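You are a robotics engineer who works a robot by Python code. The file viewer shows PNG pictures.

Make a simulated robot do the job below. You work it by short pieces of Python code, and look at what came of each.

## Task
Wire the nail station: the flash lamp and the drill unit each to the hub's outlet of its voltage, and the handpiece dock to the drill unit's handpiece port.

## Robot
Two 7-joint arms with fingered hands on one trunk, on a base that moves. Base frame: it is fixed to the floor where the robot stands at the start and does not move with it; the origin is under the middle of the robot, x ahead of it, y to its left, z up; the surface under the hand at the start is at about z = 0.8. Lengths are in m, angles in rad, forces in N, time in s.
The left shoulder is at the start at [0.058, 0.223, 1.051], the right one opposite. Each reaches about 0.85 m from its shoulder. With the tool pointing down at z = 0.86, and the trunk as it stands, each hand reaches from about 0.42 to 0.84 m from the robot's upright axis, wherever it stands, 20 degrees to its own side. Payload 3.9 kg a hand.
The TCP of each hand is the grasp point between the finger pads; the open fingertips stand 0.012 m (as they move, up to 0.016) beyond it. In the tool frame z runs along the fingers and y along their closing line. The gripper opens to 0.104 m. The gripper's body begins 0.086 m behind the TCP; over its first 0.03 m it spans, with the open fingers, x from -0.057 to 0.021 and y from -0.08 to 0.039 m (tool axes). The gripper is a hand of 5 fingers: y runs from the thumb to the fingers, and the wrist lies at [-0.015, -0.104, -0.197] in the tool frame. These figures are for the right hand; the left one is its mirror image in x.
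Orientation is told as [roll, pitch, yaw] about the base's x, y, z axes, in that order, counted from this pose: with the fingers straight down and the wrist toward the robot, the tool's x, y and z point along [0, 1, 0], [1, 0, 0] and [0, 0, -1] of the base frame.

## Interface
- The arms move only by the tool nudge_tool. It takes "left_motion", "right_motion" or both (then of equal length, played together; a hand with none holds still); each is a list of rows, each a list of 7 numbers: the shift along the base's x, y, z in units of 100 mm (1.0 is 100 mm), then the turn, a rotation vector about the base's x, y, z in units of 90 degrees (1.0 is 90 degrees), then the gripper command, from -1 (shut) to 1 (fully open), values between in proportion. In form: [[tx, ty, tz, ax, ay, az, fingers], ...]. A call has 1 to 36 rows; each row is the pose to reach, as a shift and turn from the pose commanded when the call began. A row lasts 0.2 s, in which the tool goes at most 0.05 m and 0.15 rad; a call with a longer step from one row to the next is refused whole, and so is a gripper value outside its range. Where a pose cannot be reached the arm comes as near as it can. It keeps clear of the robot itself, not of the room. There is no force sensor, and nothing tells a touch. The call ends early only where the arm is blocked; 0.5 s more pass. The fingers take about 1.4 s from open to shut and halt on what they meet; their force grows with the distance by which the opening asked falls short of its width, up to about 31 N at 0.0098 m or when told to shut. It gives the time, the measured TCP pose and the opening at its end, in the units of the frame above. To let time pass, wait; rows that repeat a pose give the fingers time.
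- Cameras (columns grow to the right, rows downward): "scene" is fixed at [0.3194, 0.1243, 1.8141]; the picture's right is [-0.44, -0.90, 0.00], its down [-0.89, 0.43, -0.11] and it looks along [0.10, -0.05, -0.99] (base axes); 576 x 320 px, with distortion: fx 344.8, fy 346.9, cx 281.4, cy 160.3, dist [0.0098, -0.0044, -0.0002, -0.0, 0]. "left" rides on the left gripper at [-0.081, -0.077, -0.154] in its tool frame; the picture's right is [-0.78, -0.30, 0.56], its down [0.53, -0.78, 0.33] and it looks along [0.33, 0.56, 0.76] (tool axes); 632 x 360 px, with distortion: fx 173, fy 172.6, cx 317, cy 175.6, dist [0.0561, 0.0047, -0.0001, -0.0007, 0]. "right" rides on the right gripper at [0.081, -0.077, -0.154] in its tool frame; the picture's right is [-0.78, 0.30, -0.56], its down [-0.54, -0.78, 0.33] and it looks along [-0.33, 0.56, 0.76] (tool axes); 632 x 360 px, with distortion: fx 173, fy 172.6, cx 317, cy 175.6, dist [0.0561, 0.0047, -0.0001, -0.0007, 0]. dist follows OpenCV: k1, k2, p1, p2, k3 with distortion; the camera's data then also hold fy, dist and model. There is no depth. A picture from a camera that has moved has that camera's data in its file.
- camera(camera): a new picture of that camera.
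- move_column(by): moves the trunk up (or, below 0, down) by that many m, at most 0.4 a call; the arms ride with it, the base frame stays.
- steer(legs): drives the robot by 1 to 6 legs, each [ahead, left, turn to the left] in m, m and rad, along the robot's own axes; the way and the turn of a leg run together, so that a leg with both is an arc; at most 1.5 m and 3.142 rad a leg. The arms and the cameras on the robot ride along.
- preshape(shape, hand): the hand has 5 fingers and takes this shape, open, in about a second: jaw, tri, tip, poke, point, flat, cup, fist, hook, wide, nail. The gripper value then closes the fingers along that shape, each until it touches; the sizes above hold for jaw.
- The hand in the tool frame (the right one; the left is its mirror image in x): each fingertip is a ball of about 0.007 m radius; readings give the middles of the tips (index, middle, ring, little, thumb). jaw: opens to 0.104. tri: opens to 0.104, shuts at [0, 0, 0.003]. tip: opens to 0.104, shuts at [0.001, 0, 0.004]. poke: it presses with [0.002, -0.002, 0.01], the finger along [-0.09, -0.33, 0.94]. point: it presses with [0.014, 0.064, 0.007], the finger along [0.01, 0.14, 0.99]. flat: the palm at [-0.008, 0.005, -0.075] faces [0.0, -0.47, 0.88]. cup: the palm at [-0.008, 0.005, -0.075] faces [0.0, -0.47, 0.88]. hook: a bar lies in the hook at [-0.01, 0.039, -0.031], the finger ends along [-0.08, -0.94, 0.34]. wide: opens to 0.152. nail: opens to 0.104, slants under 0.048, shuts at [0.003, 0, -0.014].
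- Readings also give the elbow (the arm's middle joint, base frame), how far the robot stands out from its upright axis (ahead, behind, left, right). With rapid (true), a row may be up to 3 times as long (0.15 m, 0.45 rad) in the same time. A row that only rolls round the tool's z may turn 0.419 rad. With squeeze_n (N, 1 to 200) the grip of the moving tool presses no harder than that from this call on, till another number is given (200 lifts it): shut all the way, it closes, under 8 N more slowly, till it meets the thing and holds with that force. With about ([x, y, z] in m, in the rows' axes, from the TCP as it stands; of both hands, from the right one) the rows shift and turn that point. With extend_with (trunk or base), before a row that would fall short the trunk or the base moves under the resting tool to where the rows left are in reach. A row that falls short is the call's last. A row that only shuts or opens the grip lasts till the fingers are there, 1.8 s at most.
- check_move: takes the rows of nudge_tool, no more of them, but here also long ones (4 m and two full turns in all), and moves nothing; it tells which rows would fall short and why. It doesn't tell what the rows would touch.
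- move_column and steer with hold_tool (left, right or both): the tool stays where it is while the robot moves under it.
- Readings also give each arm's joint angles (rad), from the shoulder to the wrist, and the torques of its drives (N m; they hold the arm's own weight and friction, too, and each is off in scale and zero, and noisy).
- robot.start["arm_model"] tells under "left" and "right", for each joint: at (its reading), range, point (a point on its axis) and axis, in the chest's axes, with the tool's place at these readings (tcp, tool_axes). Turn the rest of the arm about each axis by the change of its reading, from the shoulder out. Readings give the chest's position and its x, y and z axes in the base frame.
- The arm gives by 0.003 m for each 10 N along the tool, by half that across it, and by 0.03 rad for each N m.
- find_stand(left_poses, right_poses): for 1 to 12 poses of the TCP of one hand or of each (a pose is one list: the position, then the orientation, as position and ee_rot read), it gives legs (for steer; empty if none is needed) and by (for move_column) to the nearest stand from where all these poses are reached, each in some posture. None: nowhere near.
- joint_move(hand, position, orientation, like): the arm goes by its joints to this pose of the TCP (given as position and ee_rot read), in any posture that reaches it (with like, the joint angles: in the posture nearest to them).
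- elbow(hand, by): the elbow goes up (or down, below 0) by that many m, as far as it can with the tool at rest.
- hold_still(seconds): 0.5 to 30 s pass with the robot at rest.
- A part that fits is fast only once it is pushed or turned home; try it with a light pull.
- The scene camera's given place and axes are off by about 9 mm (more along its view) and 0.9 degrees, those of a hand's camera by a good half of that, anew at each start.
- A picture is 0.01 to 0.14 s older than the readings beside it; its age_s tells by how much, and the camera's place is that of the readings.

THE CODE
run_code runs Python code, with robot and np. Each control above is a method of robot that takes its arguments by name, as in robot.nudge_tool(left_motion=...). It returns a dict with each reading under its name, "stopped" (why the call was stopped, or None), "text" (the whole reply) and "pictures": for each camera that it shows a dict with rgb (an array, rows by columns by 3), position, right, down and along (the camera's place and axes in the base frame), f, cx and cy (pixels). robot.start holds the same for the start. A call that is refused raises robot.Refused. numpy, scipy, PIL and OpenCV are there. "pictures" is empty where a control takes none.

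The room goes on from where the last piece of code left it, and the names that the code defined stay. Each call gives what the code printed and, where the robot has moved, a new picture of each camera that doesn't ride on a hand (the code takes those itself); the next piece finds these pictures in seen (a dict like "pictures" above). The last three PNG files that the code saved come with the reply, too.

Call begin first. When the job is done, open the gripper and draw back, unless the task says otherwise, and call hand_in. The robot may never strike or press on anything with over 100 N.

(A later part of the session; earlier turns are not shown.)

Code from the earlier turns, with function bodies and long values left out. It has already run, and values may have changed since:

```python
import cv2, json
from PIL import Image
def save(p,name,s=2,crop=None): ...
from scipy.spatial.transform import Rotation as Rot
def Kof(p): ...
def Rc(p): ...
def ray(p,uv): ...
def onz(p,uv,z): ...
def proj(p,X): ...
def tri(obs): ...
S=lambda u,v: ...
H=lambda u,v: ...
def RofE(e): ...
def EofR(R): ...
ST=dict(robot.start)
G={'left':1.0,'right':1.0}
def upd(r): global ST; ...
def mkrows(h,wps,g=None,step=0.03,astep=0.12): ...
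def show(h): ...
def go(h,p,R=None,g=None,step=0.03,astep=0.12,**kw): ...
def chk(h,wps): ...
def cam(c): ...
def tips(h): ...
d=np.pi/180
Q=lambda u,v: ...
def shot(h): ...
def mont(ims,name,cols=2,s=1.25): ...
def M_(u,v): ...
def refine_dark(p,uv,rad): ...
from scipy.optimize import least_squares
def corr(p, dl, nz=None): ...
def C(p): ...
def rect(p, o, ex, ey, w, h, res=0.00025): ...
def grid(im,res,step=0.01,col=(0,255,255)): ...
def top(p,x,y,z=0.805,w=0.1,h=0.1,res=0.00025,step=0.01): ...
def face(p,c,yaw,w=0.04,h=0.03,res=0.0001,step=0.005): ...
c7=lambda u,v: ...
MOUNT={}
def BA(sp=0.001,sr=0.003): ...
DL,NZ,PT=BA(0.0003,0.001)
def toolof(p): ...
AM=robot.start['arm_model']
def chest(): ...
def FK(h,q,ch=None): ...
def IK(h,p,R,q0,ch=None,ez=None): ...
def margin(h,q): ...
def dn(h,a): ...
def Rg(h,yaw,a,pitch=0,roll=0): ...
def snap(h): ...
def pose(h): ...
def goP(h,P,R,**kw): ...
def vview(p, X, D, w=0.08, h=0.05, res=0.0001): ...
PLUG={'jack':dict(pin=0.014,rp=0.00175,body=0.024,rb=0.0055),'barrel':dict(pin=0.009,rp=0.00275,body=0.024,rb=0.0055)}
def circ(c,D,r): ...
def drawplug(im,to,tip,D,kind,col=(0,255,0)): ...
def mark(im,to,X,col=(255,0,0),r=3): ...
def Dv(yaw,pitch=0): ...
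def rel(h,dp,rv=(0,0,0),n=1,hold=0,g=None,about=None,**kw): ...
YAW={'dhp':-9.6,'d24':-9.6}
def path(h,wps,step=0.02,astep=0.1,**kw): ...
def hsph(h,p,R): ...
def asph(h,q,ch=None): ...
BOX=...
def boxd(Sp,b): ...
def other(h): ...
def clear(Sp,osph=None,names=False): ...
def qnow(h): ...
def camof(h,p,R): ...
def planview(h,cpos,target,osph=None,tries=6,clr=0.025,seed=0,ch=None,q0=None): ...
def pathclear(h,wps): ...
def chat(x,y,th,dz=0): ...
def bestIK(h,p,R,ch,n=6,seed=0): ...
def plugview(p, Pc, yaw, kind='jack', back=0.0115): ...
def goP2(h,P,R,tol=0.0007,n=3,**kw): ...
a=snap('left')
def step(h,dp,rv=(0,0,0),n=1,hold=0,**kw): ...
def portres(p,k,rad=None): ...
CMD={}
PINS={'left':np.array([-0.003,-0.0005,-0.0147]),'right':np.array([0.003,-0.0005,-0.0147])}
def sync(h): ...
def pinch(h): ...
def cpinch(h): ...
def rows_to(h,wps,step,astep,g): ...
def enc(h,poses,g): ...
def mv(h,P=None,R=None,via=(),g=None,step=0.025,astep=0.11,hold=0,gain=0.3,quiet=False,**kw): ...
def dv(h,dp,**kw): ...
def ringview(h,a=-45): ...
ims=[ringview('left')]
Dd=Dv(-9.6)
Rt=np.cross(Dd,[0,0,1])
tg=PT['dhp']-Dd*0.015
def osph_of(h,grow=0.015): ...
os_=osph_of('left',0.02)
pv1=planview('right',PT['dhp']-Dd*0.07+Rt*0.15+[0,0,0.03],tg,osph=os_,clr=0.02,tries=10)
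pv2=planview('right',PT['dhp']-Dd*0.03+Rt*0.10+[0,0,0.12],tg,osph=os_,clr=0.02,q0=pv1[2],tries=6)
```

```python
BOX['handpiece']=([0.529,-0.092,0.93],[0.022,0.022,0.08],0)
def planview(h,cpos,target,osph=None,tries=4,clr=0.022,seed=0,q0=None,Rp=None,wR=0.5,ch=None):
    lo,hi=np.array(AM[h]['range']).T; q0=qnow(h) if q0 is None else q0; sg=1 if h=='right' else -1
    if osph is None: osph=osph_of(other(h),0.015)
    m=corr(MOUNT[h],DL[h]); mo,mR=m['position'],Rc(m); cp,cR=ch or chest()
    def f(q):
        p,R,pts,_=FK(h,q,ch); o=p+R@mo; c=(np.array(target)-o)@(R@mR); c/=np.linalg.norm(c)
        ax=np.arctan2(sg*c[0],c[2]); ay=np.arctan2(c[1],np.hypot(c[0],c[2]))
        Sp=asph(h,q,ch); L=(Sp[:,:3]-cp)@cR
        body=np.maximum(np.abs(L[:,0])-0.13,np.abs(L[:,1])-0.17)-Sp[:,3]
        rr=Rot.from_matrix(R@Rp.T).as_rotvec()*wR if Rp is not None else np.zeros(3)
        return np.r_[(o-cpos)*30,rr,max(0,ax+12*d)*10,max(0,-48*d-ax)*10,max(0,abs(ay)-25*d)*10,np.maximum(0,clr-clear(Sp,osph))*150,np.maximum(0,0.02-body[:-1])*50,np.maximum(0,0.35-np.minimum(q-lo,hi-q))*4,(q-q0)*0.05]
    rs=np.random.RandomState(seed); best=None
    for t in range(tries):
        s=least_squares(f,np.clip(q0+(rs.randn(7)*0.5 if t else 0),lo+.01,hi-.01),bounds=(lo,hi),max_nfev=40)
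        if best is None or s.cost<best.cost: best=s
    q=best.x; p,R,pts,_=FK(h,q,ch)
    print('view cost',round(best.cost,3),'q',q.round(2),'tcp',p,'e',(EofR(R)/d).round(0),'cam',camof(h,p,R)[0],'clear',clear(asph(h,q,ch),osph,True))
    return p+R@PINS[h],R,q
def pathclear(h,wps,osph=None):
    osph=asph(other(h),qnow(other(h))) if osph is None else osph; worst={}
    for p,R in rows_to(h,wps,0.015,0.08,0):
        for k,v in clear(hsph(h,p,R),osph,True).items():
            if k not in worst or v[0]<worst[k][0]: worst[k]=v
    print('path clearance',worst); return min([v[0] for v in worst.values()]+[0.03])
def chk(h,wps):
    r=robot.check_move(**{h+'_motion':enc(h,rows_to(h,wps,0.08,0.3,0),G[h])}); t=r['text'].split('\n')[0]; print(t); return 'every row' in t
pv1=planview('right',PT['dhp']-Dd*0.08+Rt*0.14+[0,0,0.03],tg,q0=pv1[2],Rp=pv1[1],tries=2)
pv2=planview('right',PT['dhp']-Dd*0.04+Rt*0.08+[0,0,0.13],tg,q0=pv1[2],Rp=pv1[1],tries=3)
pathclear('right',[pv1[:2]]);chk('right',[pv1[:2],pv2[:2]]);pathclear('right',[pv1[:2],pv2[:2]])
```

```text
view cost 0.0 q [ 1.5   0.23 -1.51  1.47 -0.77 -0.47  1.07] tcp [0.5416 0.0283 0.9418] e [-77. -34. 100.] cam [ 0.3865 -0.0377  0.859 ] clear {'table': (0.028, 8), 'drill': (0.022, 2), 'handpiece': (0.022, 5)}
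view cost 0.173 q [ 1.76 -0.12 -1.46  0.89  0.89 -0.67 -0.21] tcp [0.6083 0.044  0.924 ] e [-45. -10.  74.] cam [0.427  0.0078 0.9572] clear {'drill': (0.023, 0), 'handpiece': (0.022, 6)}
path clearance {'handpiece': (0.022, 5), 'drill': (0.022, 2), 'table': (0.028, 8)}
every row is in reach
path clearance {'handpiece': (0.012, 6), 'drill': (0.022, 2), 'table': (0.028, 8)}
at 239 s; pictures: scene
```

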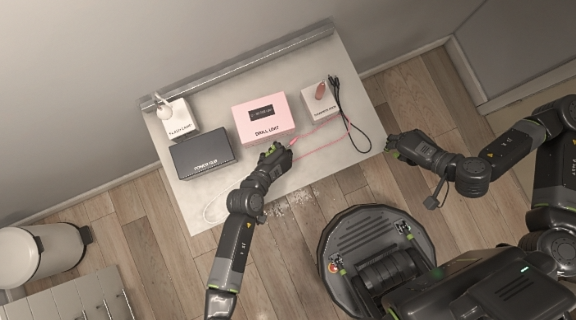

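```python
mv('right',pv1[0],pv1[1])
def heldplug(h,kind,a=-45,off=(0,0,-0.003),yp=(0,0)):
    # plug tip and axis in the world from the tool pose; off = (forward, left, up) of the body's middle from the pinch
    tp,R=CMD[h]; dt,nt=dn(h,a); D=R@dt;N=R@nt;L=np.cross(N,D); g=PLUG[kind]
    c=tp+R@PINS[h]+D*off[0]+L*off[1]+N*off[2]
    Dp=D*np.cos(yp[0]*d)*np.cos(yp[1]*d)+L*np.sin(yp[0]*d)*np.cos(yp[1]*d)+N*np.sin(yp[1]*d)
    return c+Dp*(g['pin']+g['body']/2),Dp
def pview(p,k,tip,Dp,kind,w=0.07,hh=0.04,gam=1.0):
    D=Dv(YAW[k]); im,to,bk,ax=vview(p,PT[k]-D*0.022,D,w,hh)
    im=np.clip((im/255.)**gam*255,0,255).astype(np.uint8)
    if tip is not None: drawplug(im,to,tip,Dp,kind)
    for s in np.arange(0,0.06,0.005): mark(im,to,PT[k]-D*s,(0,255,255),-1)
    cv2.polylines(im,[np.round(to(circ(PT[k],D,0.0036 if kind=='barrel' else 0.0026))).astype(np.int32)],True,(255,255,0),1)
    return im,to,bk
o1=snap('right'); tp_,Dp_=heldplug('left','jack')
im,to1,bk1=pview(o1,'dhp',tp_,Dp_,'jack')
mont([im,o1['rgb']],'a.png',2,1)
```

```text
right cmd [0.5269 0.0252 0.9418] err [0.6 1.8 1.9] [-0.2  0.2  0.1] w 0.0109 q [ 1.5   0.23 -1.5   1.48 -0.74 -0.47  1.04] tq [15.8 -1.6  7.6  2.2] t 243.4
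at 243 s; pictures: scene, a.png
```

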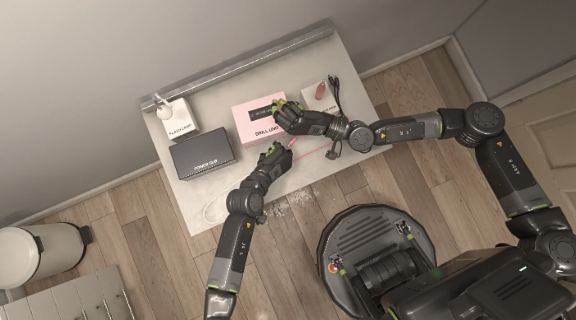

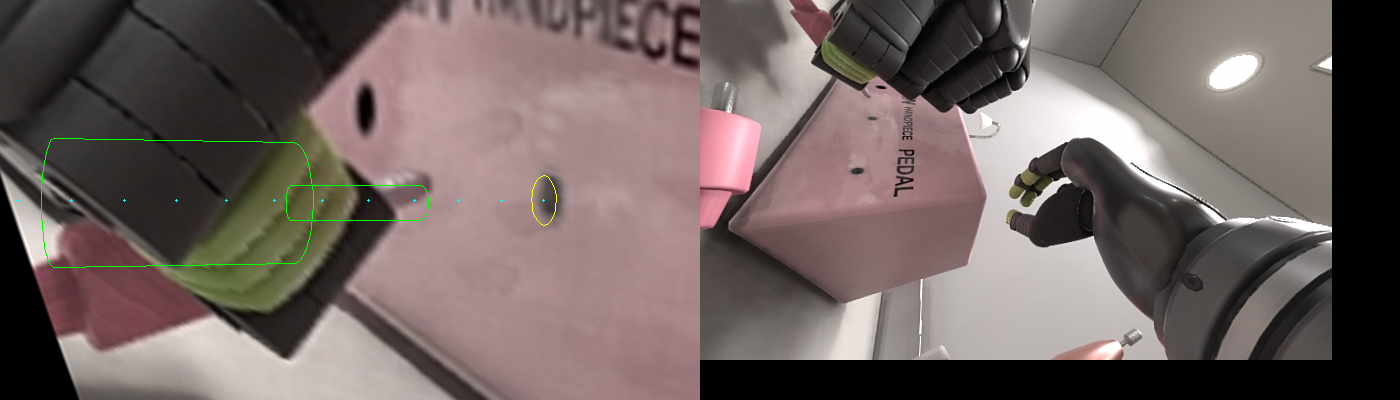

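```python
mid=((pv1[0]+pv2[0])/2+[-0.015,0.01,0.01],Rot.from_matrix([pv1[1],pv2[1]]).mean().as_matrix())
pathclear('right',[mid,pv2[:2]])
mv('right',pv2[0],pv2[1],via=[mid])
o2=snap('right')
im,to2,bk2=pview(o2,'dhp',tp_,Dp_,'jack')
mont([im,o2['rgb'][:,:400],ringview('left')],'a.png',3,1)
```

```text
path clearance {'drill': (0.023, 0), 'handpiece': (0.019, 6)}
right cmd [0.5957 0.0457 0.9321] err [1.1 0.9 0.7] [ 0.  -0.2  0.2] w 0.0109 q [ 2.06 -0.18 -2.13  0.9   1.3  -0.36  0.12] tq [16.2  2.4  4.8 -4. ] t 245.8
at 246 s; pictures: scene
```

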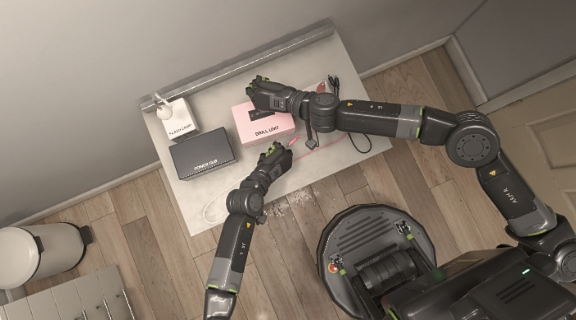

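```python
def hcat(ims,name):
    h=max(i.shape[0] for i in ims)
    Image.fromarray(np.concatenate([np.pad(i,((0,h-i.shape[0]),(0,4),(0,0))) for i in ims],1)).save(name)
hcat([im,o2['rgb'][:,:400],ringview('left')],'b.png')
```

```text
at 246 s; pictures: b.png
```

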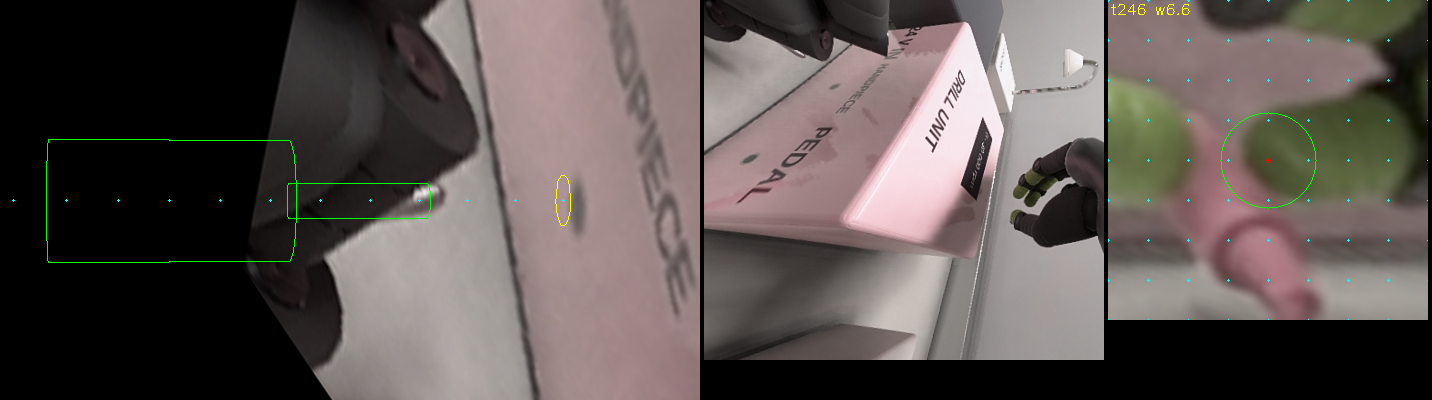

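```python
mv('right',pv1[0],pv1[1],via=[mid])
mv('right',[0.30,-0.22,0.95],RofE([0,-20*d,20*d]),via=[(pv1[0]+[-0.06,0,0.01],None)]) if pathclear('right',[(pv1[0]+[-0.03,0,0.01],None),([0.30,-0.22,0.95],RofE([0,-20*d,20*d]))])>1 else None
pathclear('right',[([0.30,-0.22,0.95],RofE([0,-20*d,20*d]))])
```

```text
right cmd [0.5269 0.0252 0.9418] err [-0.5 -0.  -1. ] [-0.  -0.1  0. ] w 0.0109 q [ 1.4   0.22 -1.38  1.49 -0.7  -0.41  0.88] tq [15.5 -2.   7.6  3. ] t 248.5
path clearance {'drill': (0.025, 2), 'handpiece': (0.03, 5)}
path clearance {'drill': (0.027, 2), 'handpiece': (0.024, 5)}
at 249 s; pictures: scene
```

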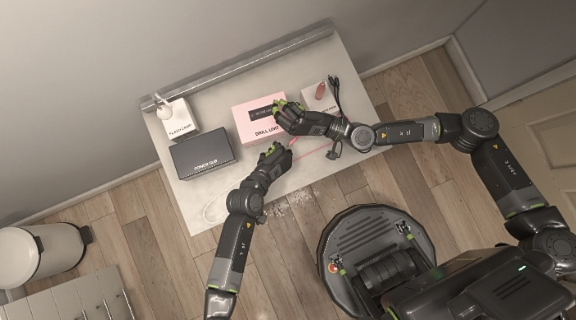

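```python
def safe(h,wps,minc=0.008,**kw):
    c=pathclear(h,wps); ok=chk(h,wps)
    if c<minc or not ok: raise Exception('not moved')
    return mv(h,wps[-1][0],wps[-1][1],via=wps[:-1],**kw)
safe('right',[([0.30,-0.22,0.95],RofE([0,-20*d,20*d]))])
mv('left',[0.392,0.035,0.828],Rg('left',60,-45),via=[([0.42,0.08,0.835],None)],step=0.01)
mv('left',[0.392,0.035,0.812],step=0.005,gain=0); ims=[ringview('left')]
mv('left',g=-0.62,gain=0); ims.append(ringview('left'))
dv('left',[0,0,0.06])
a=snap('left'); hcat(ims+[top(a,0.40,0.03,w=0.14,h=0.12,res=0.0003)],'a.png')
```

```text
path clearance {'drill': (0.027, 2), 'handpiece': (0.024, 5)}
right hand would fall short: row 5 (row 5: joint 4 at its end (1 is at the shoulder); short by 0.025 m and 0.087 rad; the last pose is in reach with the trunk moved by 0.05 m; with extend_with the robot looks for a place from which the rows are in reach)
Traceback (most recent call last):
  File "code44", line 6, in <module>
    safe('right',[([0.30,-0.22,0.95],RofE([0,-20*d,20*d]))])
    ~~~~^^^^^^^^^^^^^^^^^^^^^^^^^^^^^^^^^^^^^^^^^^^^^^^^^^^^
  File "code44", line 4, in safe
    if c<minc or not ok: raise Exception('not moved')
                         ^^^^^^^^^^^^^^^^^^^^^^^^^^^^
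Exception: not moved
at 249 s; pictures: scene
```

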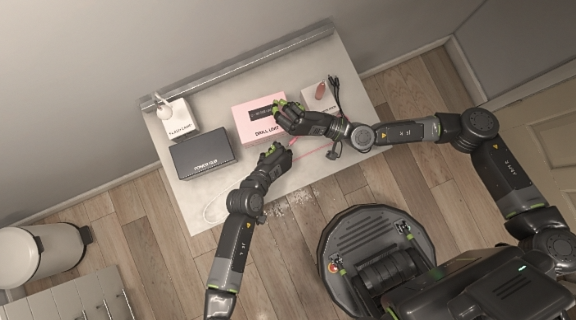

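```python
safe('right',[([0.38,-0.22,0.98],RofE([0,-15*d,20*d])),([0.38,-0.36,0.98],None)])
mv('left',[0.392,0.035,0.828],Rg('left',55,-45),via=[([0.42,0.08,0.835],None)],step=0.01)
mv('left',[0.392,0.035,0.812],step=0.005,gain=0); ims=[ringview('left')]
mv('left',g=-0.62,gain=0); ims.append(ringview('left'))
dv('left',[0,0,0.06])
a=snap('left'); hcat(ims+[top(a,0.40,0.03,w=0.14,h=0.12,res=0.0003)],'a.png')
```

```text
path clearance {'drill': (0.029, 2), 'handpiece': (0.008, 0)}
every row is in reach
right cmd [ 0.38 -0.36  0.98] err [-2.  -0.1  1.5] [-0.1 -0.  -0.2] w 0.0109 q [ 1.64  1.24 -1.06  2.19  1.24 -1.17  0.64] tq [ 8.   1.6  6.6 -0.2] t 253.5
left cmd [0.392 0.035 0.828] err [5.9 8.6 0.7] [ -0.2   0.6 -13.6] w 0.0055 q [ 0.88  0.65 -0.76  2.26 -2.86  1.53  3.  ] tq [14.   1.5  6.   4.2] t 259.5
  large error, resync
left cmd [0.392 0.035 0.812] err [ 3.5  5.4 11.1] [-0.   0.  -0.1] w 0.0055 q [ 0.87  0.64 -0.77  2.26 -2.88  1.53  3.01] tq [14.3  1.2  5.2  4.4] t 260.3
left cmd [0.392 0.035 0.812] err [ 3.6  5.4 11.4] [-0.   0.  -0.1] w 0.0191 q [ 0.87  0.64 -0.77  2.26 -2.88  1.53  3.01] tq [14.4  1.5  5.4  4.2] t 262.1
left cmd [0.392 0.035 0.872] err [ 2.7  5.5 11.9] [ 0.1  0.1 -0.6] w 0.0191 q [ 0.99  0.58 -0.67  2.28 -2.75  1.7   2.93] tq [15.8  0.6  5.4  2.9] t 263.2
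  large error, resync
at 263 s; pictures: scene, a.png
```

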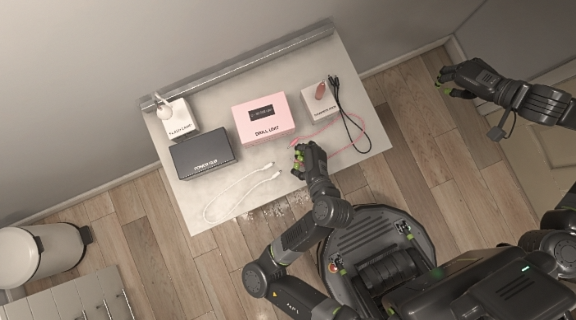

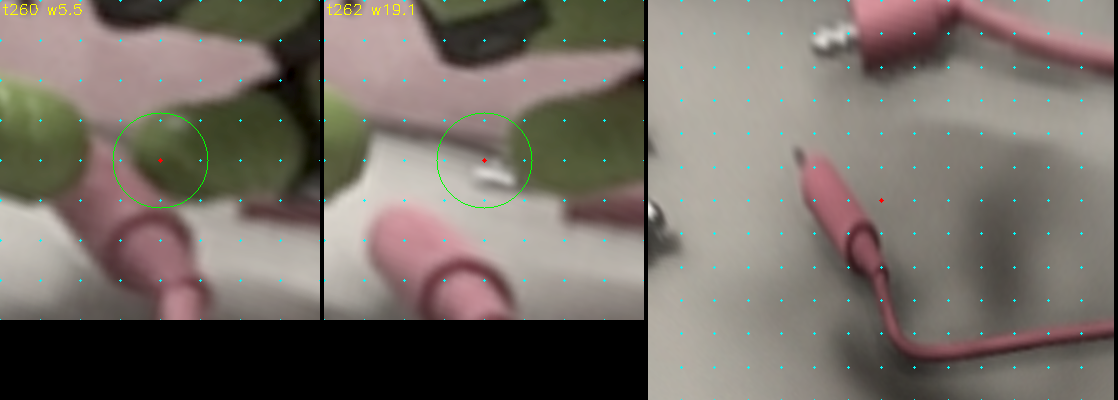

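```python
def tcp_of(h,P,R): return np.array(P)-R@PINS[h]
for bx,by,th,dz in ((-0.07,0.15,0,0),(-0.07,0.25,0,0),(-0.07,0.25,-15,0),(-0.12,0.2,0,0)):
    ch=chat(bx,by,th,dz)
    for nm,yaw,ro,p in (('pick',33,0,[0.396,0.042,0.807]),('hp',-10,30,[0.475,0.089,0.83]),('dock',-3,8,[0.455,-0.087,0.83])):
        R=Rg('right',yaw,90,roll=ro); o=bestIK('right',tcp_of('right',p,R),R,ch,n=5)
        pos=[x for x in o if x[1][5]>0][:1]; neg=[x for x in o if x[1][5]<0][:1]
        print(bx,by,th,dz,nm,[(x[0],x[1].tolist()) for x in pos+neg])
```

```text
-0.07 0.15 0 0 pick [(0.42, [1.59, 0.26, -2.07, 1.67, -2.06, 1.59, -0.6]), (0.37, [1.55, 0.28, -2.01, 1.67, 1.04, -1.64, 2.52])]
-0.07 0.15 0 0 hp [(0.64, [1.57, 0.24, -1.89, 1.19, -1.54, 1.36, -0.43]), (0.29, [1.53, 0.25, -1.8, 1.19, 1.53, -1.41, 2.71])]
-0.07 0.15 0 0 dock [(0.45, [1.63, 0.48, -2.02, 1.38, -1.77, 1.56, -0.57]), (0.43, [1.62, 0.49, -1.99, 1.38, 1.36, -1.58, 2.57])]
-0.07 0.25 0 0 pick [(0.44, [1.57, 0.56, -2.05, 1.82, -2.22, 1.56, -0.72]), (0.41, [1.53, 0.58, -1.99, 1.82, 0.89, -1.6, 2.4])]
-0.07 0.25 0 0 hp [(0.66, [1.58, 0.48, -1.89, 1.32, -1.59, 1.34, -0.54]), (0.43, [1.39, 0.51, -1.55, 1.32, 1.33, -1.53, 2.57])]
-0.07 0.25 0 0 dock [(0.48, [1.61, 0.7, -1.97, 1.4, -1.87, 1.52, -0.74]), (0.48, [1.6, 0.7, -1.96, 1.4, 1.26, -1.53, 2.4])]
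-0.07 0.25 -15 0 pick [(0.51, [1.55, 0.25, -2.01, 1.58, -2.2, 1.5, -0.89]), (0.5, [1.53, 0.25, -1.99, 1.58, 0.92, -1.51, 2.24])]
-0.07 0.25 -15 0 hp [(0.47, [1.54, 0.07, -1.87, 0.94, -1.55, 1.37, -0.77]), (0.47, [1.54, 0.07, -1.87, 0.94, 1.6, -1.37, 2.38])]
-0.07 0.25 -15 0 dock [(0.52, [1.57, 0.28, -1.95, 1.05, -1.84, 1.49, -0.93]), (0.52, [1.57, 0.28, -1.95, 1.05, 1.3, -1.49, 2.21])]
-0.12 0.2 0 0 pick [(0.47, [1.55, 0.38, -2.01, 1.56, -2.14, 1.53, -0.8]), (0.47, [1.55, 0.38, -2.0, 1.56, 0.99, -1.54, 2.34])]
-0.12 0.2 0 0 hp [(0.64, [1.56, 0.23, -1.88, 0.95, -1.51, 1.36, -0.67]), (0.53, [1.54, 0.24, -1.86, 0.95, 1.61, -1.37, 2.47])]
-0.12 0.2 0 0 dock [(0.49, [1.58, 0.47, -1.97, 1.12, -1.8, 1.52, -0.81]), (0.49, [1.58, 0.47, -1.97, 1.12, 1.34, -1.52, 2.33])]
at 263 s; pictures: none, as the robot has not moved
```

```python
upd(robot.move_column(by=0.1))
upd(robot.steer(legs=[[0.015,0.345,0]])); print(ST['robot x, y, heading'],ST['chest position'])
sync('left');sync('right')
mv('left',cpinch('left')+[0,0.08,0.08])
r=upd(robot.joint_move(hand='left',position=[0.38,0.50,1.05],orientation=[0,-0.35,-0.3],like=[1.4,1.3,-1.1,2.0,1.2,-1.0,0.5])); show('left'); sync('left')
upd(robot.preshape(shape='nail',hand='right')); G['right']=1
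mv('right',g=-0.58); tips('right')
Pk=np.array([0.3958,0.0424,0]); Rk=Rg('right',33,90)
safe('right',[([0.39,0.02,0.98],Rg('right',60,90)),(Pk+[0,0,0.85],Rk)])
a=snap('right')
hcat([plugview(a,Pk+[0,0,0.805],33),a['rgb'][:,100:450]],'a.png')
```

```text
[-0.1037, 0.226, -0.003] [-0.1151, 0.2222, 1.1416]
left cmd [0.4104 0.4651 1.0651] err [-0.4 -0.3 -0.6] [-0.2  0.1 -0. ] w 0.0191 q [ 0.9   0.53 -0.28  2.13 -2.58  1.77  2.58] tq [17.1  1.4  3.6  2.6] t 269.2
left p [0.3811 0.5007 1.0504] e [ 0.003 -0.351 -0.299] w 0.0191 q [1.33, 1.356, -1.004, 2.175, 1.14, -0.965, 0.618] elb [0.0099, 0.7638, 1.1197] t 275.5
right cmd [ 0.3947 -0.0156  1.0788] err [-0.9 -0.   1.1] [-0.1 -0.2 -0. ] w 0.0226 q [ 1.21  1.06 -0.71  2.06  1.14 -1.3   0.52] tq [10.   3.5  6.6  0.8] t 278.7
right nail 0.0226 [[0.0021, 0.0183, -0.0137], [-0.0086, -0.0042, -0.0469], [-0.025, -0.0074, -0.0553], [-0.0363, -0.0083, -0.0616], [0.0027, -0.0189, -0.0147]]
path clearance {'table': (0.025, 0)}
every row is in reach
right cmd [0.3958 0.0424 0.85  ] err [ 0.6 -0.7 -0.4] [-0.   0.1 -0.1] w 0.0226 q [ 1.33  0.55 -1.51  1.77  0.76 -1.89  2.13] tq [13.4  1.1  6.6  2.3] t 282.3
at 282 s; pictures: scene, a.png
```

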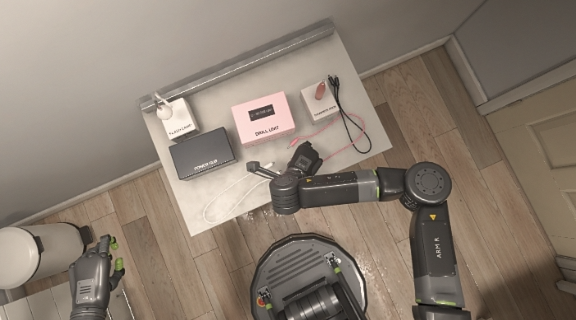

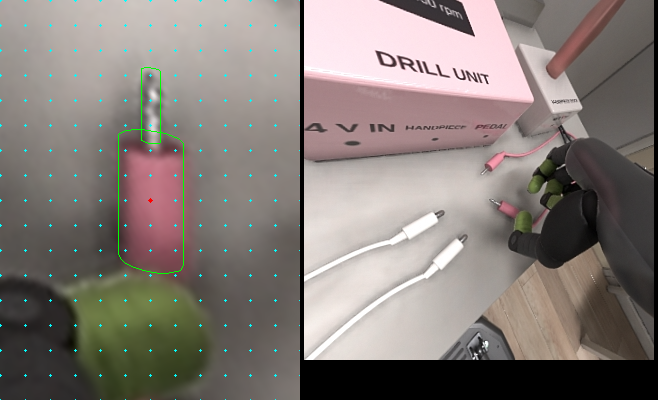

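```python
def handview(h,kind,off=(0.0015,0,-0.003),yp=(0,0)):
    # own camera, plane through the pinch, plug pointing up the picture
    p=snap(h); tp,R=p['T']; dt,nt=dn(h,90); D=R@dt;N=R@nt;L=np.cross(N,D); P0=tp+R@PINS[h]; g=PLUG[kind]
    c=P0+D*off[0]+L*off[1]+N*off[2]; Dp=D*np.cos(yp[0]*d)*np.cos(yp[1]*d)+L*np.sin(yp[0]*d)*np.cos(yp[1]*d)+N*np.sin(yp[1]*d)
    im,to,bk,_=vview(p,P0+D*0.006,D,0.055,0.04,0.000125); drawplug(im,to,c+Dp*(g['pin']+g['body']/2),Dp,kind)
    cv2.putText(im,f"t{ST['t']:.0f} w{ST[h+'_grip_width']*1000:.1f}",(2,14),0,0.5,(255,255,0),1); return im
Pk=np.array([0.3942,0.0402,0])
mv('right',Pk+[0,0,0.825],Rk); mv('right',Pk+[0,0,0.812],Rk)
for z in (0.808,0.8065):
    mv('right',Pk+[0,0,z],Rk,gain=0,hold=1); tips('right')
ims=[handview('right','jack')]
mv('right',g=-1,squeeze_n=5,gain=0); tips('right'); ims.append(handview('right','jack'))
dv('right',[0,0,0.012],step=0.006,gain=0); tips('right'); ims.append(handview('right','jack'))
hcat(ims,'a.png')
```

```text
right cmd [0.3942 0.0402 0.825 ] err [ 0.1 -0.2  0.5] [-0.1  0.1 -0. ] w 0.0226 q [ 1.29  0.55 -1.53  1.75  0.72 -1.86  2.14] tq [13.9  1.1  6.6  1.9] t 283.8
right cmd [0.3942 0.0402 0.812 ] err [-0.4  0.5  0.2] [-0.2  0.2 -0.1] w 0.0226 q [ 1.29  0.55 -1.57  1.73  0.72 -1.82  2.16] tq [13.   0.4  6.2  2.4] t 284.4
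right cmd [0.3942 0.0402 0.808 ] err [ 0.2 -0.1  0.5] [-0.1  0.2  0. ] w 0.0226 q [ 1.28  0.55 -1.57  1.72  0.71 -1.82  2.16] tq [13.3  0.3  6.2  2.2] t 284.9
right nail 0.0226 [[0.0021, 0.0183, -0.0137], [-0.0086, -0.0042, -0.0469], [-0.025, -0.0074, -0.0553], [-0.0363, -0.0083, -0.0616], [0.0027, -0.0189, -0.0147]]
right cmd [0.3942 0.0402 0.8065] err [ 0.7 -0.3  1.6] [-0.1  0.1  0. ] w 0.0226 q [ 1.28  0.55 -1.57  1.72  0.71 -1.82  2.16] tq [12.9  0.5  5.9  2.3] t 285.5
right nail 0.0226 [[0.0021, 0.0183, -0.0137], [-0.0086, -0.0042, -0.0469], [-0.025, -0.0074, -0.0553], [-0.0363, -0.0083, -0.0616], [0.0027, -0.0189, -0.0147]]
right cmd [0.3942 0.0402 0.8065] err [ 0.7 -0.3  1.5] [-0.1  0.1  0. ] w 0.0104 q [ 1.28  0.55 -1.57  1.72  0.71 -1.82  2.16] tq [12.3  0.1  5.8  2. ] t 286.7
right nail 0.0104 [[0.003, 0.0112, -0.0132], [-0.0087, -0.0039, -0.0501], [-0.0248, -0.0067, -0.0573], [-0.0359, -0.0077, -0.064], [0.0029, -0.0128, -0.0157]]
right cmd [0.3942 0.0402 0.8185] err [ 0.3 -0.5 -0.6] [-0.1  0.2 -0.1] w 0.0076 q [ 1.29  0.55 -1.56  1.74  0.72 -1.84  2.15] tq [13.7  1.3  6.6  2.5] t 287.6
right nail 0.0076 [[0.0037, 0.0105, -0.0137], [-0.0091, -0.0032, -0.0565], [-0.0263, -0.0058, -0.0632], [-0.0363, -0.0058, -0.0681], [0.0034, -0.0131, -0.0146]]
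at 288 s; pictures: scene, a.png
```

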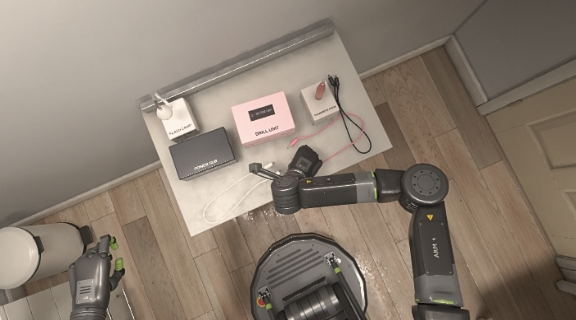

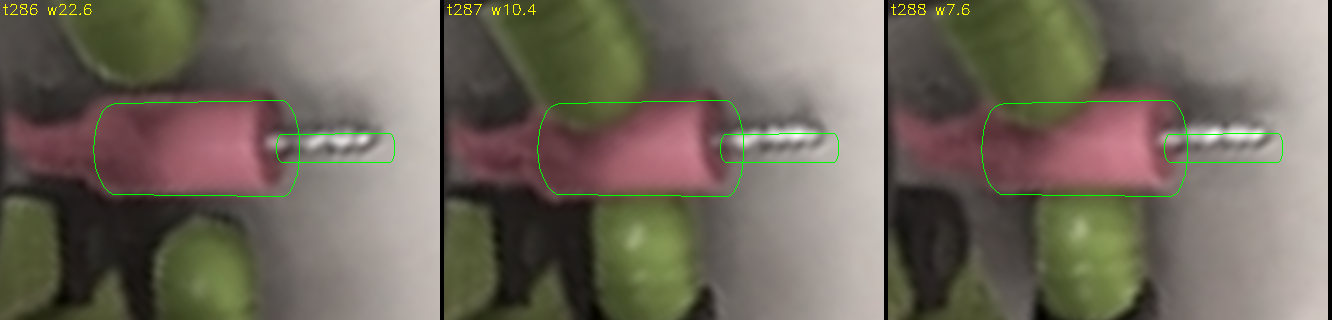

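```python
Rk=Rg('right',-9.6,90,roll=22)
wps=[(Pk+[0,0,0.84],None),(PT['dhp']-Dd*0.055+[0,0,0.006],Rk)]
pathclear('right',wps); assert chk('right',wps)
mv('right',wps[1][0],wps[1][1],via=wps[:1],step=0.01,squeeze_n=14); tips('right')
ims=[handview('right','jack')]
mv('right',PT['dhp']-Dd*0.040+[0,0,0.004],Rk,step=0.01); ims.append(handview('right','jack')); hcat(ims,'a.png')
tg=PT['dhp']-Dd*0.015; Lf=-Rt
pv1=planview('left',PT['dhp']-Dd*0.06+Lf*0.12+[0,0,0.02],tg,tries=8,clr=0.018)
pv2=planview('left',PT['dhp']-Dd*0.02+Lf*0.10+[0,0,0.10],tg,q0=pv1[2],Rp=pv1[1],tries=3,clr=0.018)
pathclear('left',[pv1[:2]]);chk('left',[pv1[:2],pv2[:2]]);pathclear('left',[pv1[:2],pv2[:2]])
```

```text
path clearance {'table': (0.005, 0)}
every row is in reach
right cmd [0.4345 0.0961 0.835 ] err [ 0.8 -0.7  0. ] [ 0.  -0.2  0.2] w 0.0064 q [ 1.27  0.36 -1.28  1.33  1.06 -1.86  2.62] tq [15.1  0.4  6.1  3. ] t 290.4
right nail 0.0064 [[0.0034, 0.0091, -0.0144], [-0.0089, -0.0023, -0.0592], [-0.0249, -0.0037, -0.0649], [-0.0363, -0.0059, -0.0715], [0.0023, -0.0117, -0.0151]]
right cmd [0.4493 0.0936 0.833 ] err [1.7 1.1 1.4] [-0.1 -0.   0.3] w 0.0061 q [ 1.28  0.33 -1.28  1.24  1.06 -1.84  2.56] tq [16.3  0.4  6.   3. ] t 291.6
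view cost 0.183 q [ 0.97  0.33 -1.38  1.32 -0.5   0.8  -1.52] tcp [0.3282 0.0756 0.8896] e [ 154.   54. -123.] cam [0.4308 0.2181 0.8498] clear {'table': (0.018, 4), 'hub': (0.017, 8), 'other': (0.018, 2)}
view cost 0.092 q [ 1.42  0.22 -1.71  1.11 -0.81  1.23 -1.39] tcp [0.3336 0.1214 0.8597] e [ 60.  78. 119.] cam [0.4844 0.1913 0.9288] clear {'table': (0.018, 1), 'other': (0.018, 2)}
path clearance {'hub': (0.01, 8), 'table': (0.018, 4)}
every row is in reach
path clearance {'hub': (-0.005, 8), 'table': (0.017, 4)}
at 292 s; pictures: scene, a.png
```

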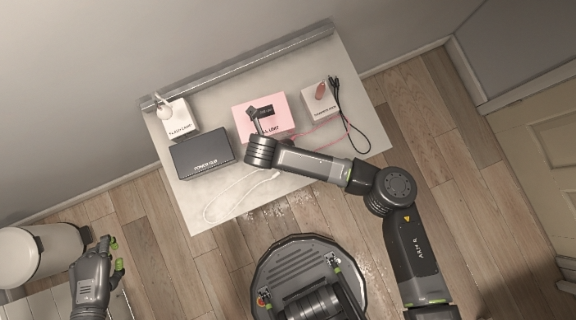

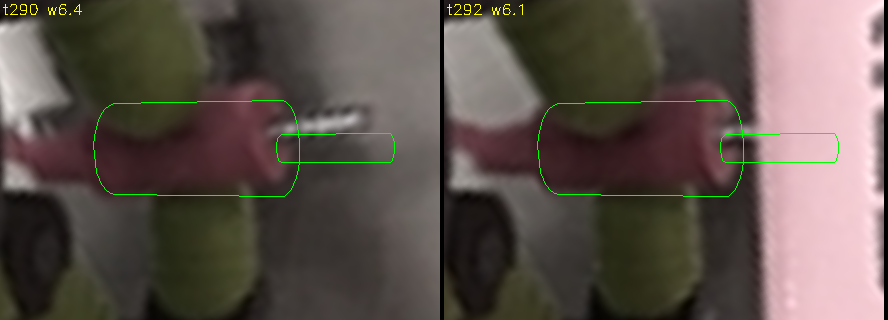

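```python
def autogo(h,P,R,minc=0.012,**kw):
    P0,R0_=cpinch(h),CMD[h][1]; osph=asph(other(h),qnow(other(h))); best=None
    sy=1 if h=='left' else -1
    for off in ([0,0,0],[-0.03,0,0],[0,0,0.03],[-0.03,0,0.03],[-0.06,0,0.02],[-0.04,0.04*sy,0.03],[-0.06,0.05*sy,0.06],[0,0.05*sy,0.06],[-0.09,0.03*sy,0.03],[-0.04,0,0.09]):
        for mode in (0,1,2):
            off=np.array(off,float)
            wps=[[(P+off,R),(P,R)],[(P0+off,R0_),(P,R)],[(P0+off,R0_),(P+off,R),(P,R)]][mode] if off.any() else [(P,R)]
            c=min(clear(hsph(h,p,Ri),osph).min() for p,Ri in rows_to(h,wps,0.015,0.08,0))
            if c>=minc:
                r=robot.check_move(**{h+'_motion':enc(h,rows_to(h,wps,0.08,0.3,0),G[h])})
                if 'every row' in r['text']:
                    print('via',off,mode,'clear',round(c,3)); return mv(h,P,R,via=wps[:-1],**kw)
                best=r['text'][:200]
            if not off.any(): break
    raise Exception('no way: %s'%best)
autogo('left',pv1[0],pv1[1],minc=0.015)
o1=snap('left'); tp_,Dp_=heldplug('right','jack',90,off=(0,0,-0.003))
im,to1,bk1=pview(o1,'dhp',tp_,Dp_,'jack',gam=0.8)
hcat([im,o1['rgb']],'a.png')
```

```text
via [-0.03  0.    0.  ] 0 clear 0.017
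left cmd [0.3315 0.0878 0.8815] err [-1.  -0.8 -2.8] [0.1 0.2 0.2] w 0.0191 q [ 0.73  0.24 -0.98  1.32  2.15 -0.97  1.87] tq [16.5 -1.7  5.2  6.2] t 298.8
at 299 s; pictures: scene, a.png
```

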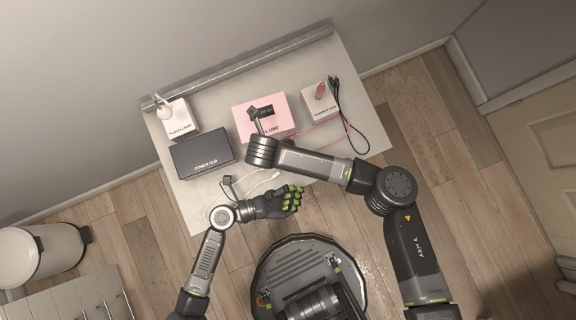

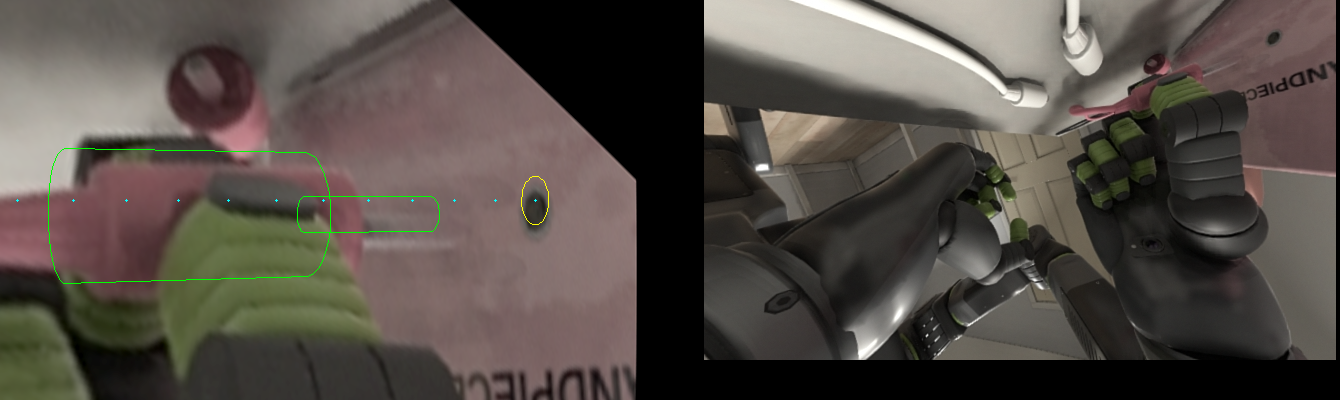

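```python
def vview(p,X,D,w=0.08,h=0.05,res=0.0001):
    v=np.array(X)-p['position']; v/=np.linalg.norm(v)
    ex=np.array(D,float)-v*(v@D); ex/=np.linalg.norm(ex); ey=np.cross(v,ex)
    if ey[2]>0: ex,ey=-ex,-ey
    im=rect(p,X,ex,ey,w,h,res); ny,nx=im.shape[:2]
    def to(Pw):
        Pw=np.atleast_2d(Pw); r=Pw-p['position']; t=((np.array(X)-p['position'])@v)/(r@v); Y=p['position']+r*t[:,None]-X
        return np.c_[Y@ex/res+nx/2,Y@ey/res+ny/2]
    def back(u,vv): return tuple(proj(p,np.array(X)+ex*(u-nx/2)*res+ey*(vv-ny/2)*res)[0])
    return np.ascontiguousarray(im),to,back,(ex,ey,v)
def enh(im):
    f=im.astype(np.float32); l=f.mean(2); lo,hi=np.percentile(l,2),np.percentile(l,98)
    return (np.clip((f-lo)/(hi-lo+1),0,1)**0.8*255).astype(np.uint8)
def pv(p,k,plug=None,kind='jack',w=0.06,hh=0.03):
    D=Dv(YAW[k]); im,to,bk,ax=vview(p,PT[k]-D*0.022,D,w,hh,0.00008); im=enh(im)
    if plug is not None: drawplug(im,to,plug[0],plug[1],kind)
    for x in range(0,im.shape[1],50):
        for y in range(0,im.shape[0],50): im[y:y+1+(y%100==0),x:x+1+(x%100==0)]=(0,255,255)
    return im,to,bk
autogo('left',pv2[0],pv2[1],minc=0.012)
o2=snap('left')
i1,to1,bk1=pv(o1,'dhp');i2,to2,bk2=pv(o2,'dhp')
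print(to1(PT['dhp']),to2(PT['dhp']))
hcat([i1,i2],'a.png')
```

```text
via [-0.03  0.    0.  ] 2 clear 0.018
left cmd [0.3438 0.1323 0.8611] err [-0.2  0.1  2.3] [-0.1  0.3  0.1] w 0.0191 q [ 1.18  0.21 -1.26  1.13  1.91 -1.44  1.9 ] tq [21.8 -1.2  6.8  3.9] t 301.5
[[143.6836 187.    ]] [[ 99.4034 187.    ]]
at 302 s; pictures: scene, a.png
```

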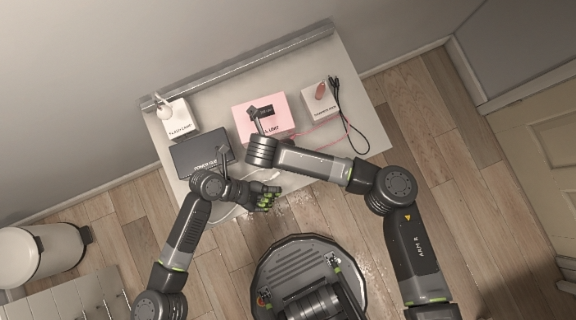

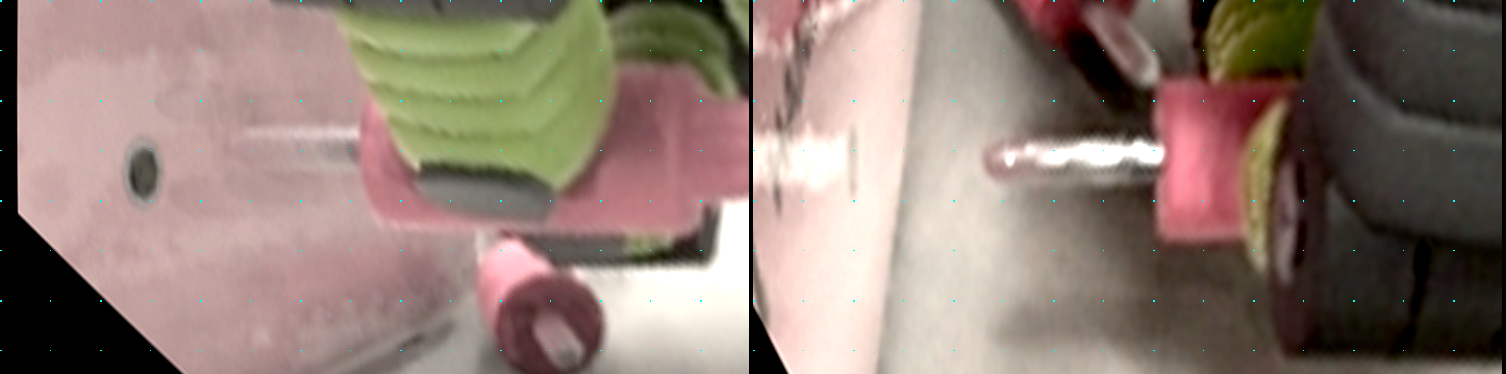

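```python
def solve(k,kind,obs):
    # obs: (picture, back, port px, tip px, front px or None, rear px or None)
    g=PLUG[kind]; D=Dv(YAW[k]); L=np.cross([0,0,1],D); cams=[]
    for p,bk,po,*pts in obs:
        o,dr=ray(p,bk(*po)); e=PT[k]-o; q=dict(p); q['position']=o+(e-dr*(e@dr))
        cams.append([(s,ray(q,bk(*u))) for s,u in zip((0,g['pin'],g['pin']+g['body']),pts) if u is not None])
    def f(x):
        tip=PT[k]+(D*x[0]+L*x[1]+np.array([0,0,x[2]]))/1000; Dp=Dv(YAW[k]+x[3],x[4]); r=[x[3:5]*0.01]
        for c in cams:
            for s,(o,dr) in c:
                e=np.cross(tip-Dp*s-o,dr)*1000
                if s>0:
                    n=np.cross(Dp,dr); n/=np.linalg.norm(n); e=np.array([(tip-Dp*s-o)@n*1000])
                r.append(e)
        return np.concatenate(r)
    s=least_squares(f,np.array([-10.,0,0,0,0])); print('tip fwd/left/up mm',s.x[:3].round(2),'yaw,pitch',s.x[3:].round(1),'res',np.abs(s.fun).max().round(2)); return s.x
x=solve('dhp','jack',[(o1,bk1,(143,173),(240,148),(375,148),(690,148)),(o2,bk2,(99,163),(230,162),(407,161),None)])
def fl(h,k,f=0,l=0,u=0,**kw):
    D=Dv(YAW[k]); L=np.cross([0,0,1],D); kw.setdefault('gain',0); kw.setdefault('step',0.003); kw.setdefault('hold',1)
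    return dv(h,(D*f+L*l+np.array([0,0,u]))/1000,**kw)
fl('right','dhp',-x[0]-3,-x[1],-x[2])
o2=snap('left'); i2,to2,bk2=pv(o2,'dhp')
autogo('left',pv1[0],pv1[1],minc=0.012)
o1=snap('left'); i1,to1,bk1=pv(o1,'dhp')
print(to1(PT['dhp']),to2(PT['dhp']))
hcat([i1,i2],'a.png')
```

```text
tip fwd/left/up mm [-10.84   2.06   2.25] yaw,pitch [0.3 0.5] res 0.15
right cmd [0.4572 0.0906 0.8312] err [-1.1 -1.  -1.6] [-0.  -0.1  0.1] w 0.0055 q [ 1.28  0.33 -1.28  1.22  1.05 -1.83  2.54] tq [15.6 -0.2  5.8  2.7] t 303.3
via [-0.03  0.    0.  ] 2 clear 0.017
left cmd [0.3315 0.0878 0.8815] err [-1.   1.3 -0.9] [0.3 0.2 0.3] w 0.0191 q [ 0.73  0.25 -0.99  1.34  2.15 -0.96  1.88] tq [16.6 -2.2  5.1  5.8] t 306.2
[[142.7438 187.    ]] [[ 99.1864 187.    ]]
at 306 s; pictures: scene, a.png
```

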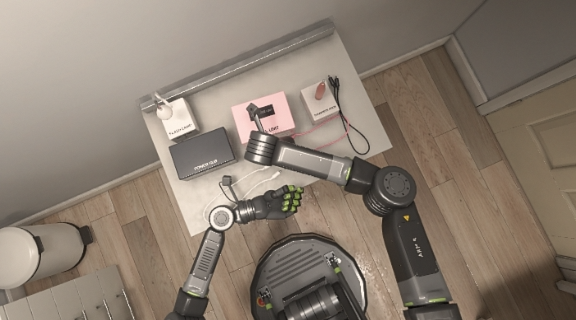

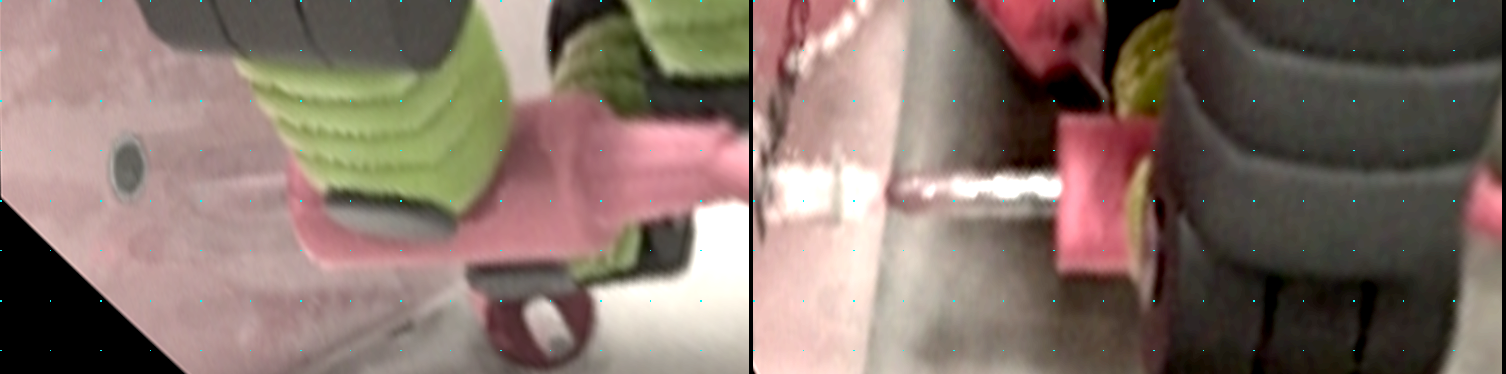

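```python
ims=[]
for i in range(3):
    upd(robot.hold_still(seconds=3)); tips('right'); o1=snap('left'); ims.append(cv2.resize(pv(o1,'dhp')[0],None,fx=0.66,fy=0.66,interpolation=cv2.INTER_AREA))
hcat(ims,'a.png'); hcat([handview('right','jack')],'b.png')
```

```text
right nail 0.0051 [[0.0067, 0.0092, -0.013], [-0.0089, -0.0023, -0.0592], [-0.0253, -0.0038, -0.066], [-0.0363, -0.0059, -0.0715], [0.0042, -0.0117, -0.0156]]
right nail 0.0062 [[0.0039, 0.0095, -0.0144], [-0.0089, -0.0023, -0.0592], [-0.0253, -0.0038, -0.066], [-0.0363, -0.0059, -0.0715], [0.0045, -0.0125, -0.0151]]
right nail 0.0063 [[0.0039, 0.0095, -0.0144], [-0.0089, -0.0023, -0.0592], [-0.0253, -0.0038, -0.066], [-0.0363, -0.0059, -0.0715], [0.0028, -0.0122, -0.0155]]
at 315 s; pictures: scene, a.png, b.png
```

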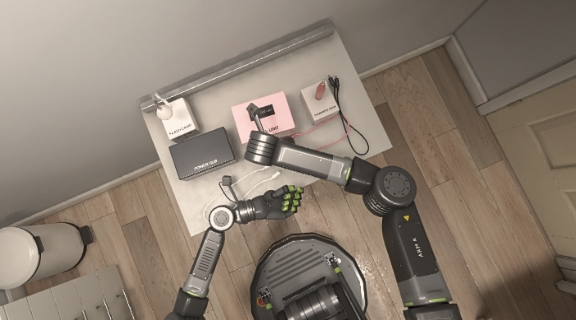

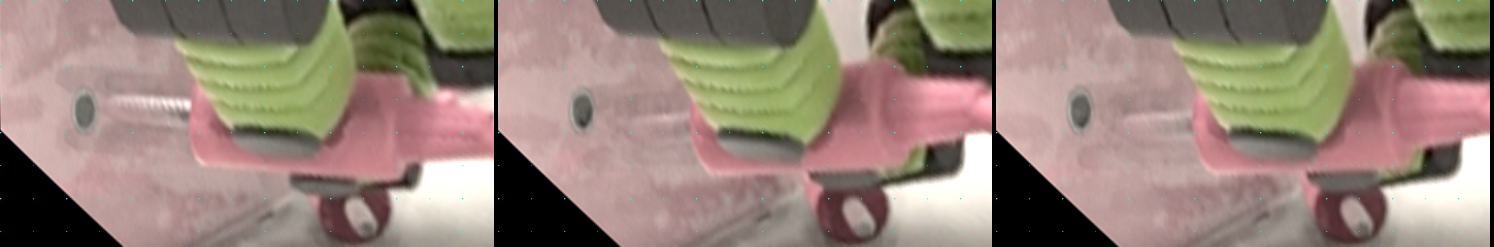

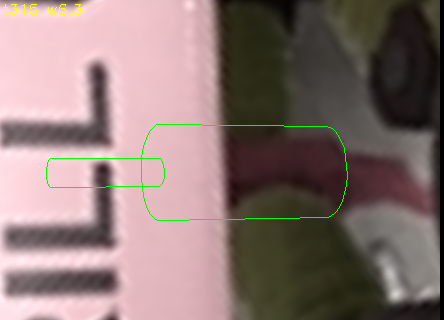

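```python
def series(n,dt,k='dhp',obs='left',hold='right'):
    ims=[]
    for i in range(n):
        upd(robot.hold_still(seconds=dt)); o=snap(obs); im=cv2.resize(pv(o,k)[0],None,fx=0.5,fy=0.5,interpolation=cv2.INTER_AREA)
        T=np.array(ST[hold+'_fingertips'])*1000
        cv2.putText(im,f"t{ST['t']:.1f} w{ST[hold+'_grip_width']*1000:.1f} i{T[0,0]:.1f} th{T[4,0]:.1f}",(2,14),0,0.5,(255,255,0),1); ims.append(im)
    return ims
ims=series(4,0.5)
mv('right',hold=3,squeeze_n=7,gain=0)
ims+=series(8,1.0)
mont(ims,'a.png',4,1)
```

```text
right cmd [0.4572 0.0906 0.8312] err [-1.  -0.8 -1.9] [-0.  -0.1  0.1] w 0.0065 q [ 1.28  0.33 -1.28  1.22  1.05 -1.83  2.54] tq [16.1 -0.1  5.8  2.8] t 318.3
at 326 s; pictures: scene, a.png
```

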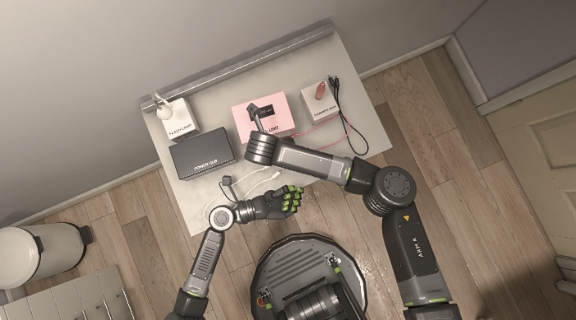

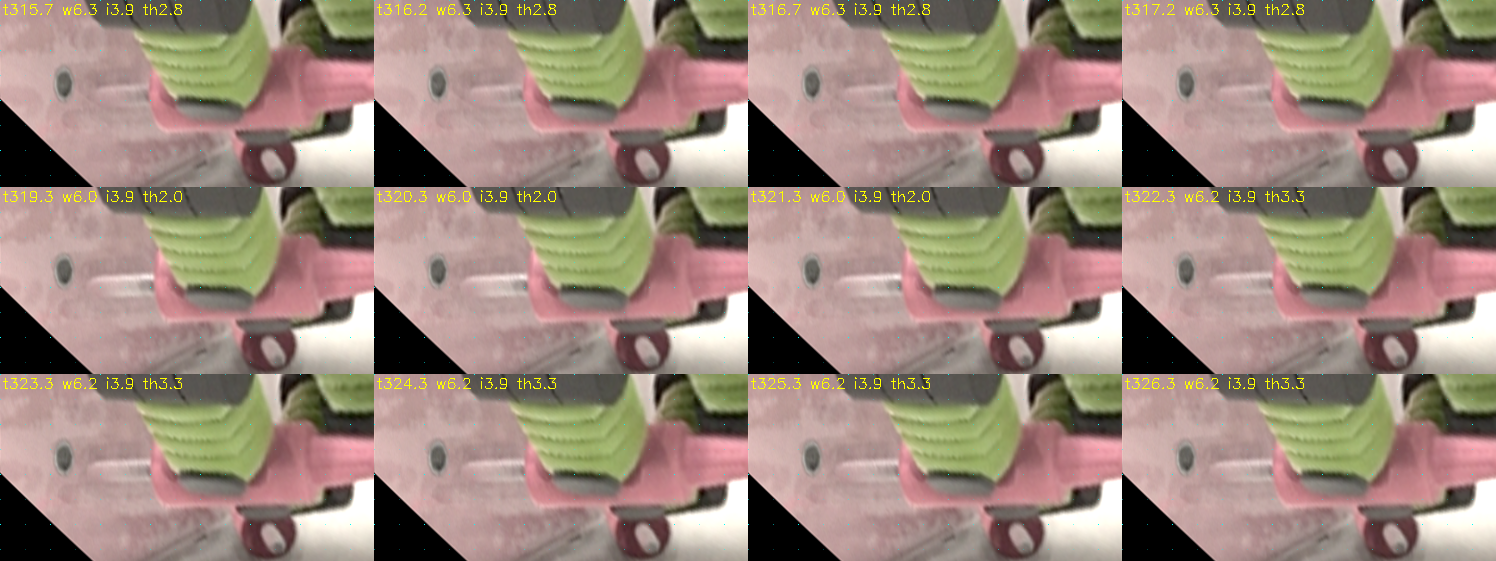

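```python
fl('right','dhp',0,0,1.7)
o1=snap('left'); i1,to1,bk1=pv(o1,'dhp')
autogo('left',pv2[0],pv2[1],minc=0.012)
o2=snap('left'); i2,to2,bk2=pv(o2,'dhp'); tips('right')
hcat([i1,i2],'a.png')
```

```text
right cmd [0.4572 0.0906 0.8329] err [-0.8  0.9 -0.2] [0.1 0.  0.1] w 0.0062 q [ 1.29  0.33 -1.28  1.22  1.05 -1.83  2.54] tq [16.2 -0.   5.9  2.9] t 326.9
via [-0.03  0.    0.  ] 2 clear 0.018
left cmd [0.3438 0.1323 0.8611] err [ 1.7 -0.6 -0.1] [-0.1 -0.1 -0.2] w 0.0191 q [ 1.18  0.2  -1.26  1.11  1.91 -1.44  1.89] tq [21.9 -1.8  6.4  3.6] t 329.7
right nail 0.0062 [[0.0039, 0.0095, -0.0144], [-0.0089, -0.0023, -0.0592], [-0.0253, -0.0038, -0.066], [-0.0363, -0.0059, -0.0715], [0.0033, -0.0122, -0.0154]]
at 330 s; pictures: scene, a.png
```

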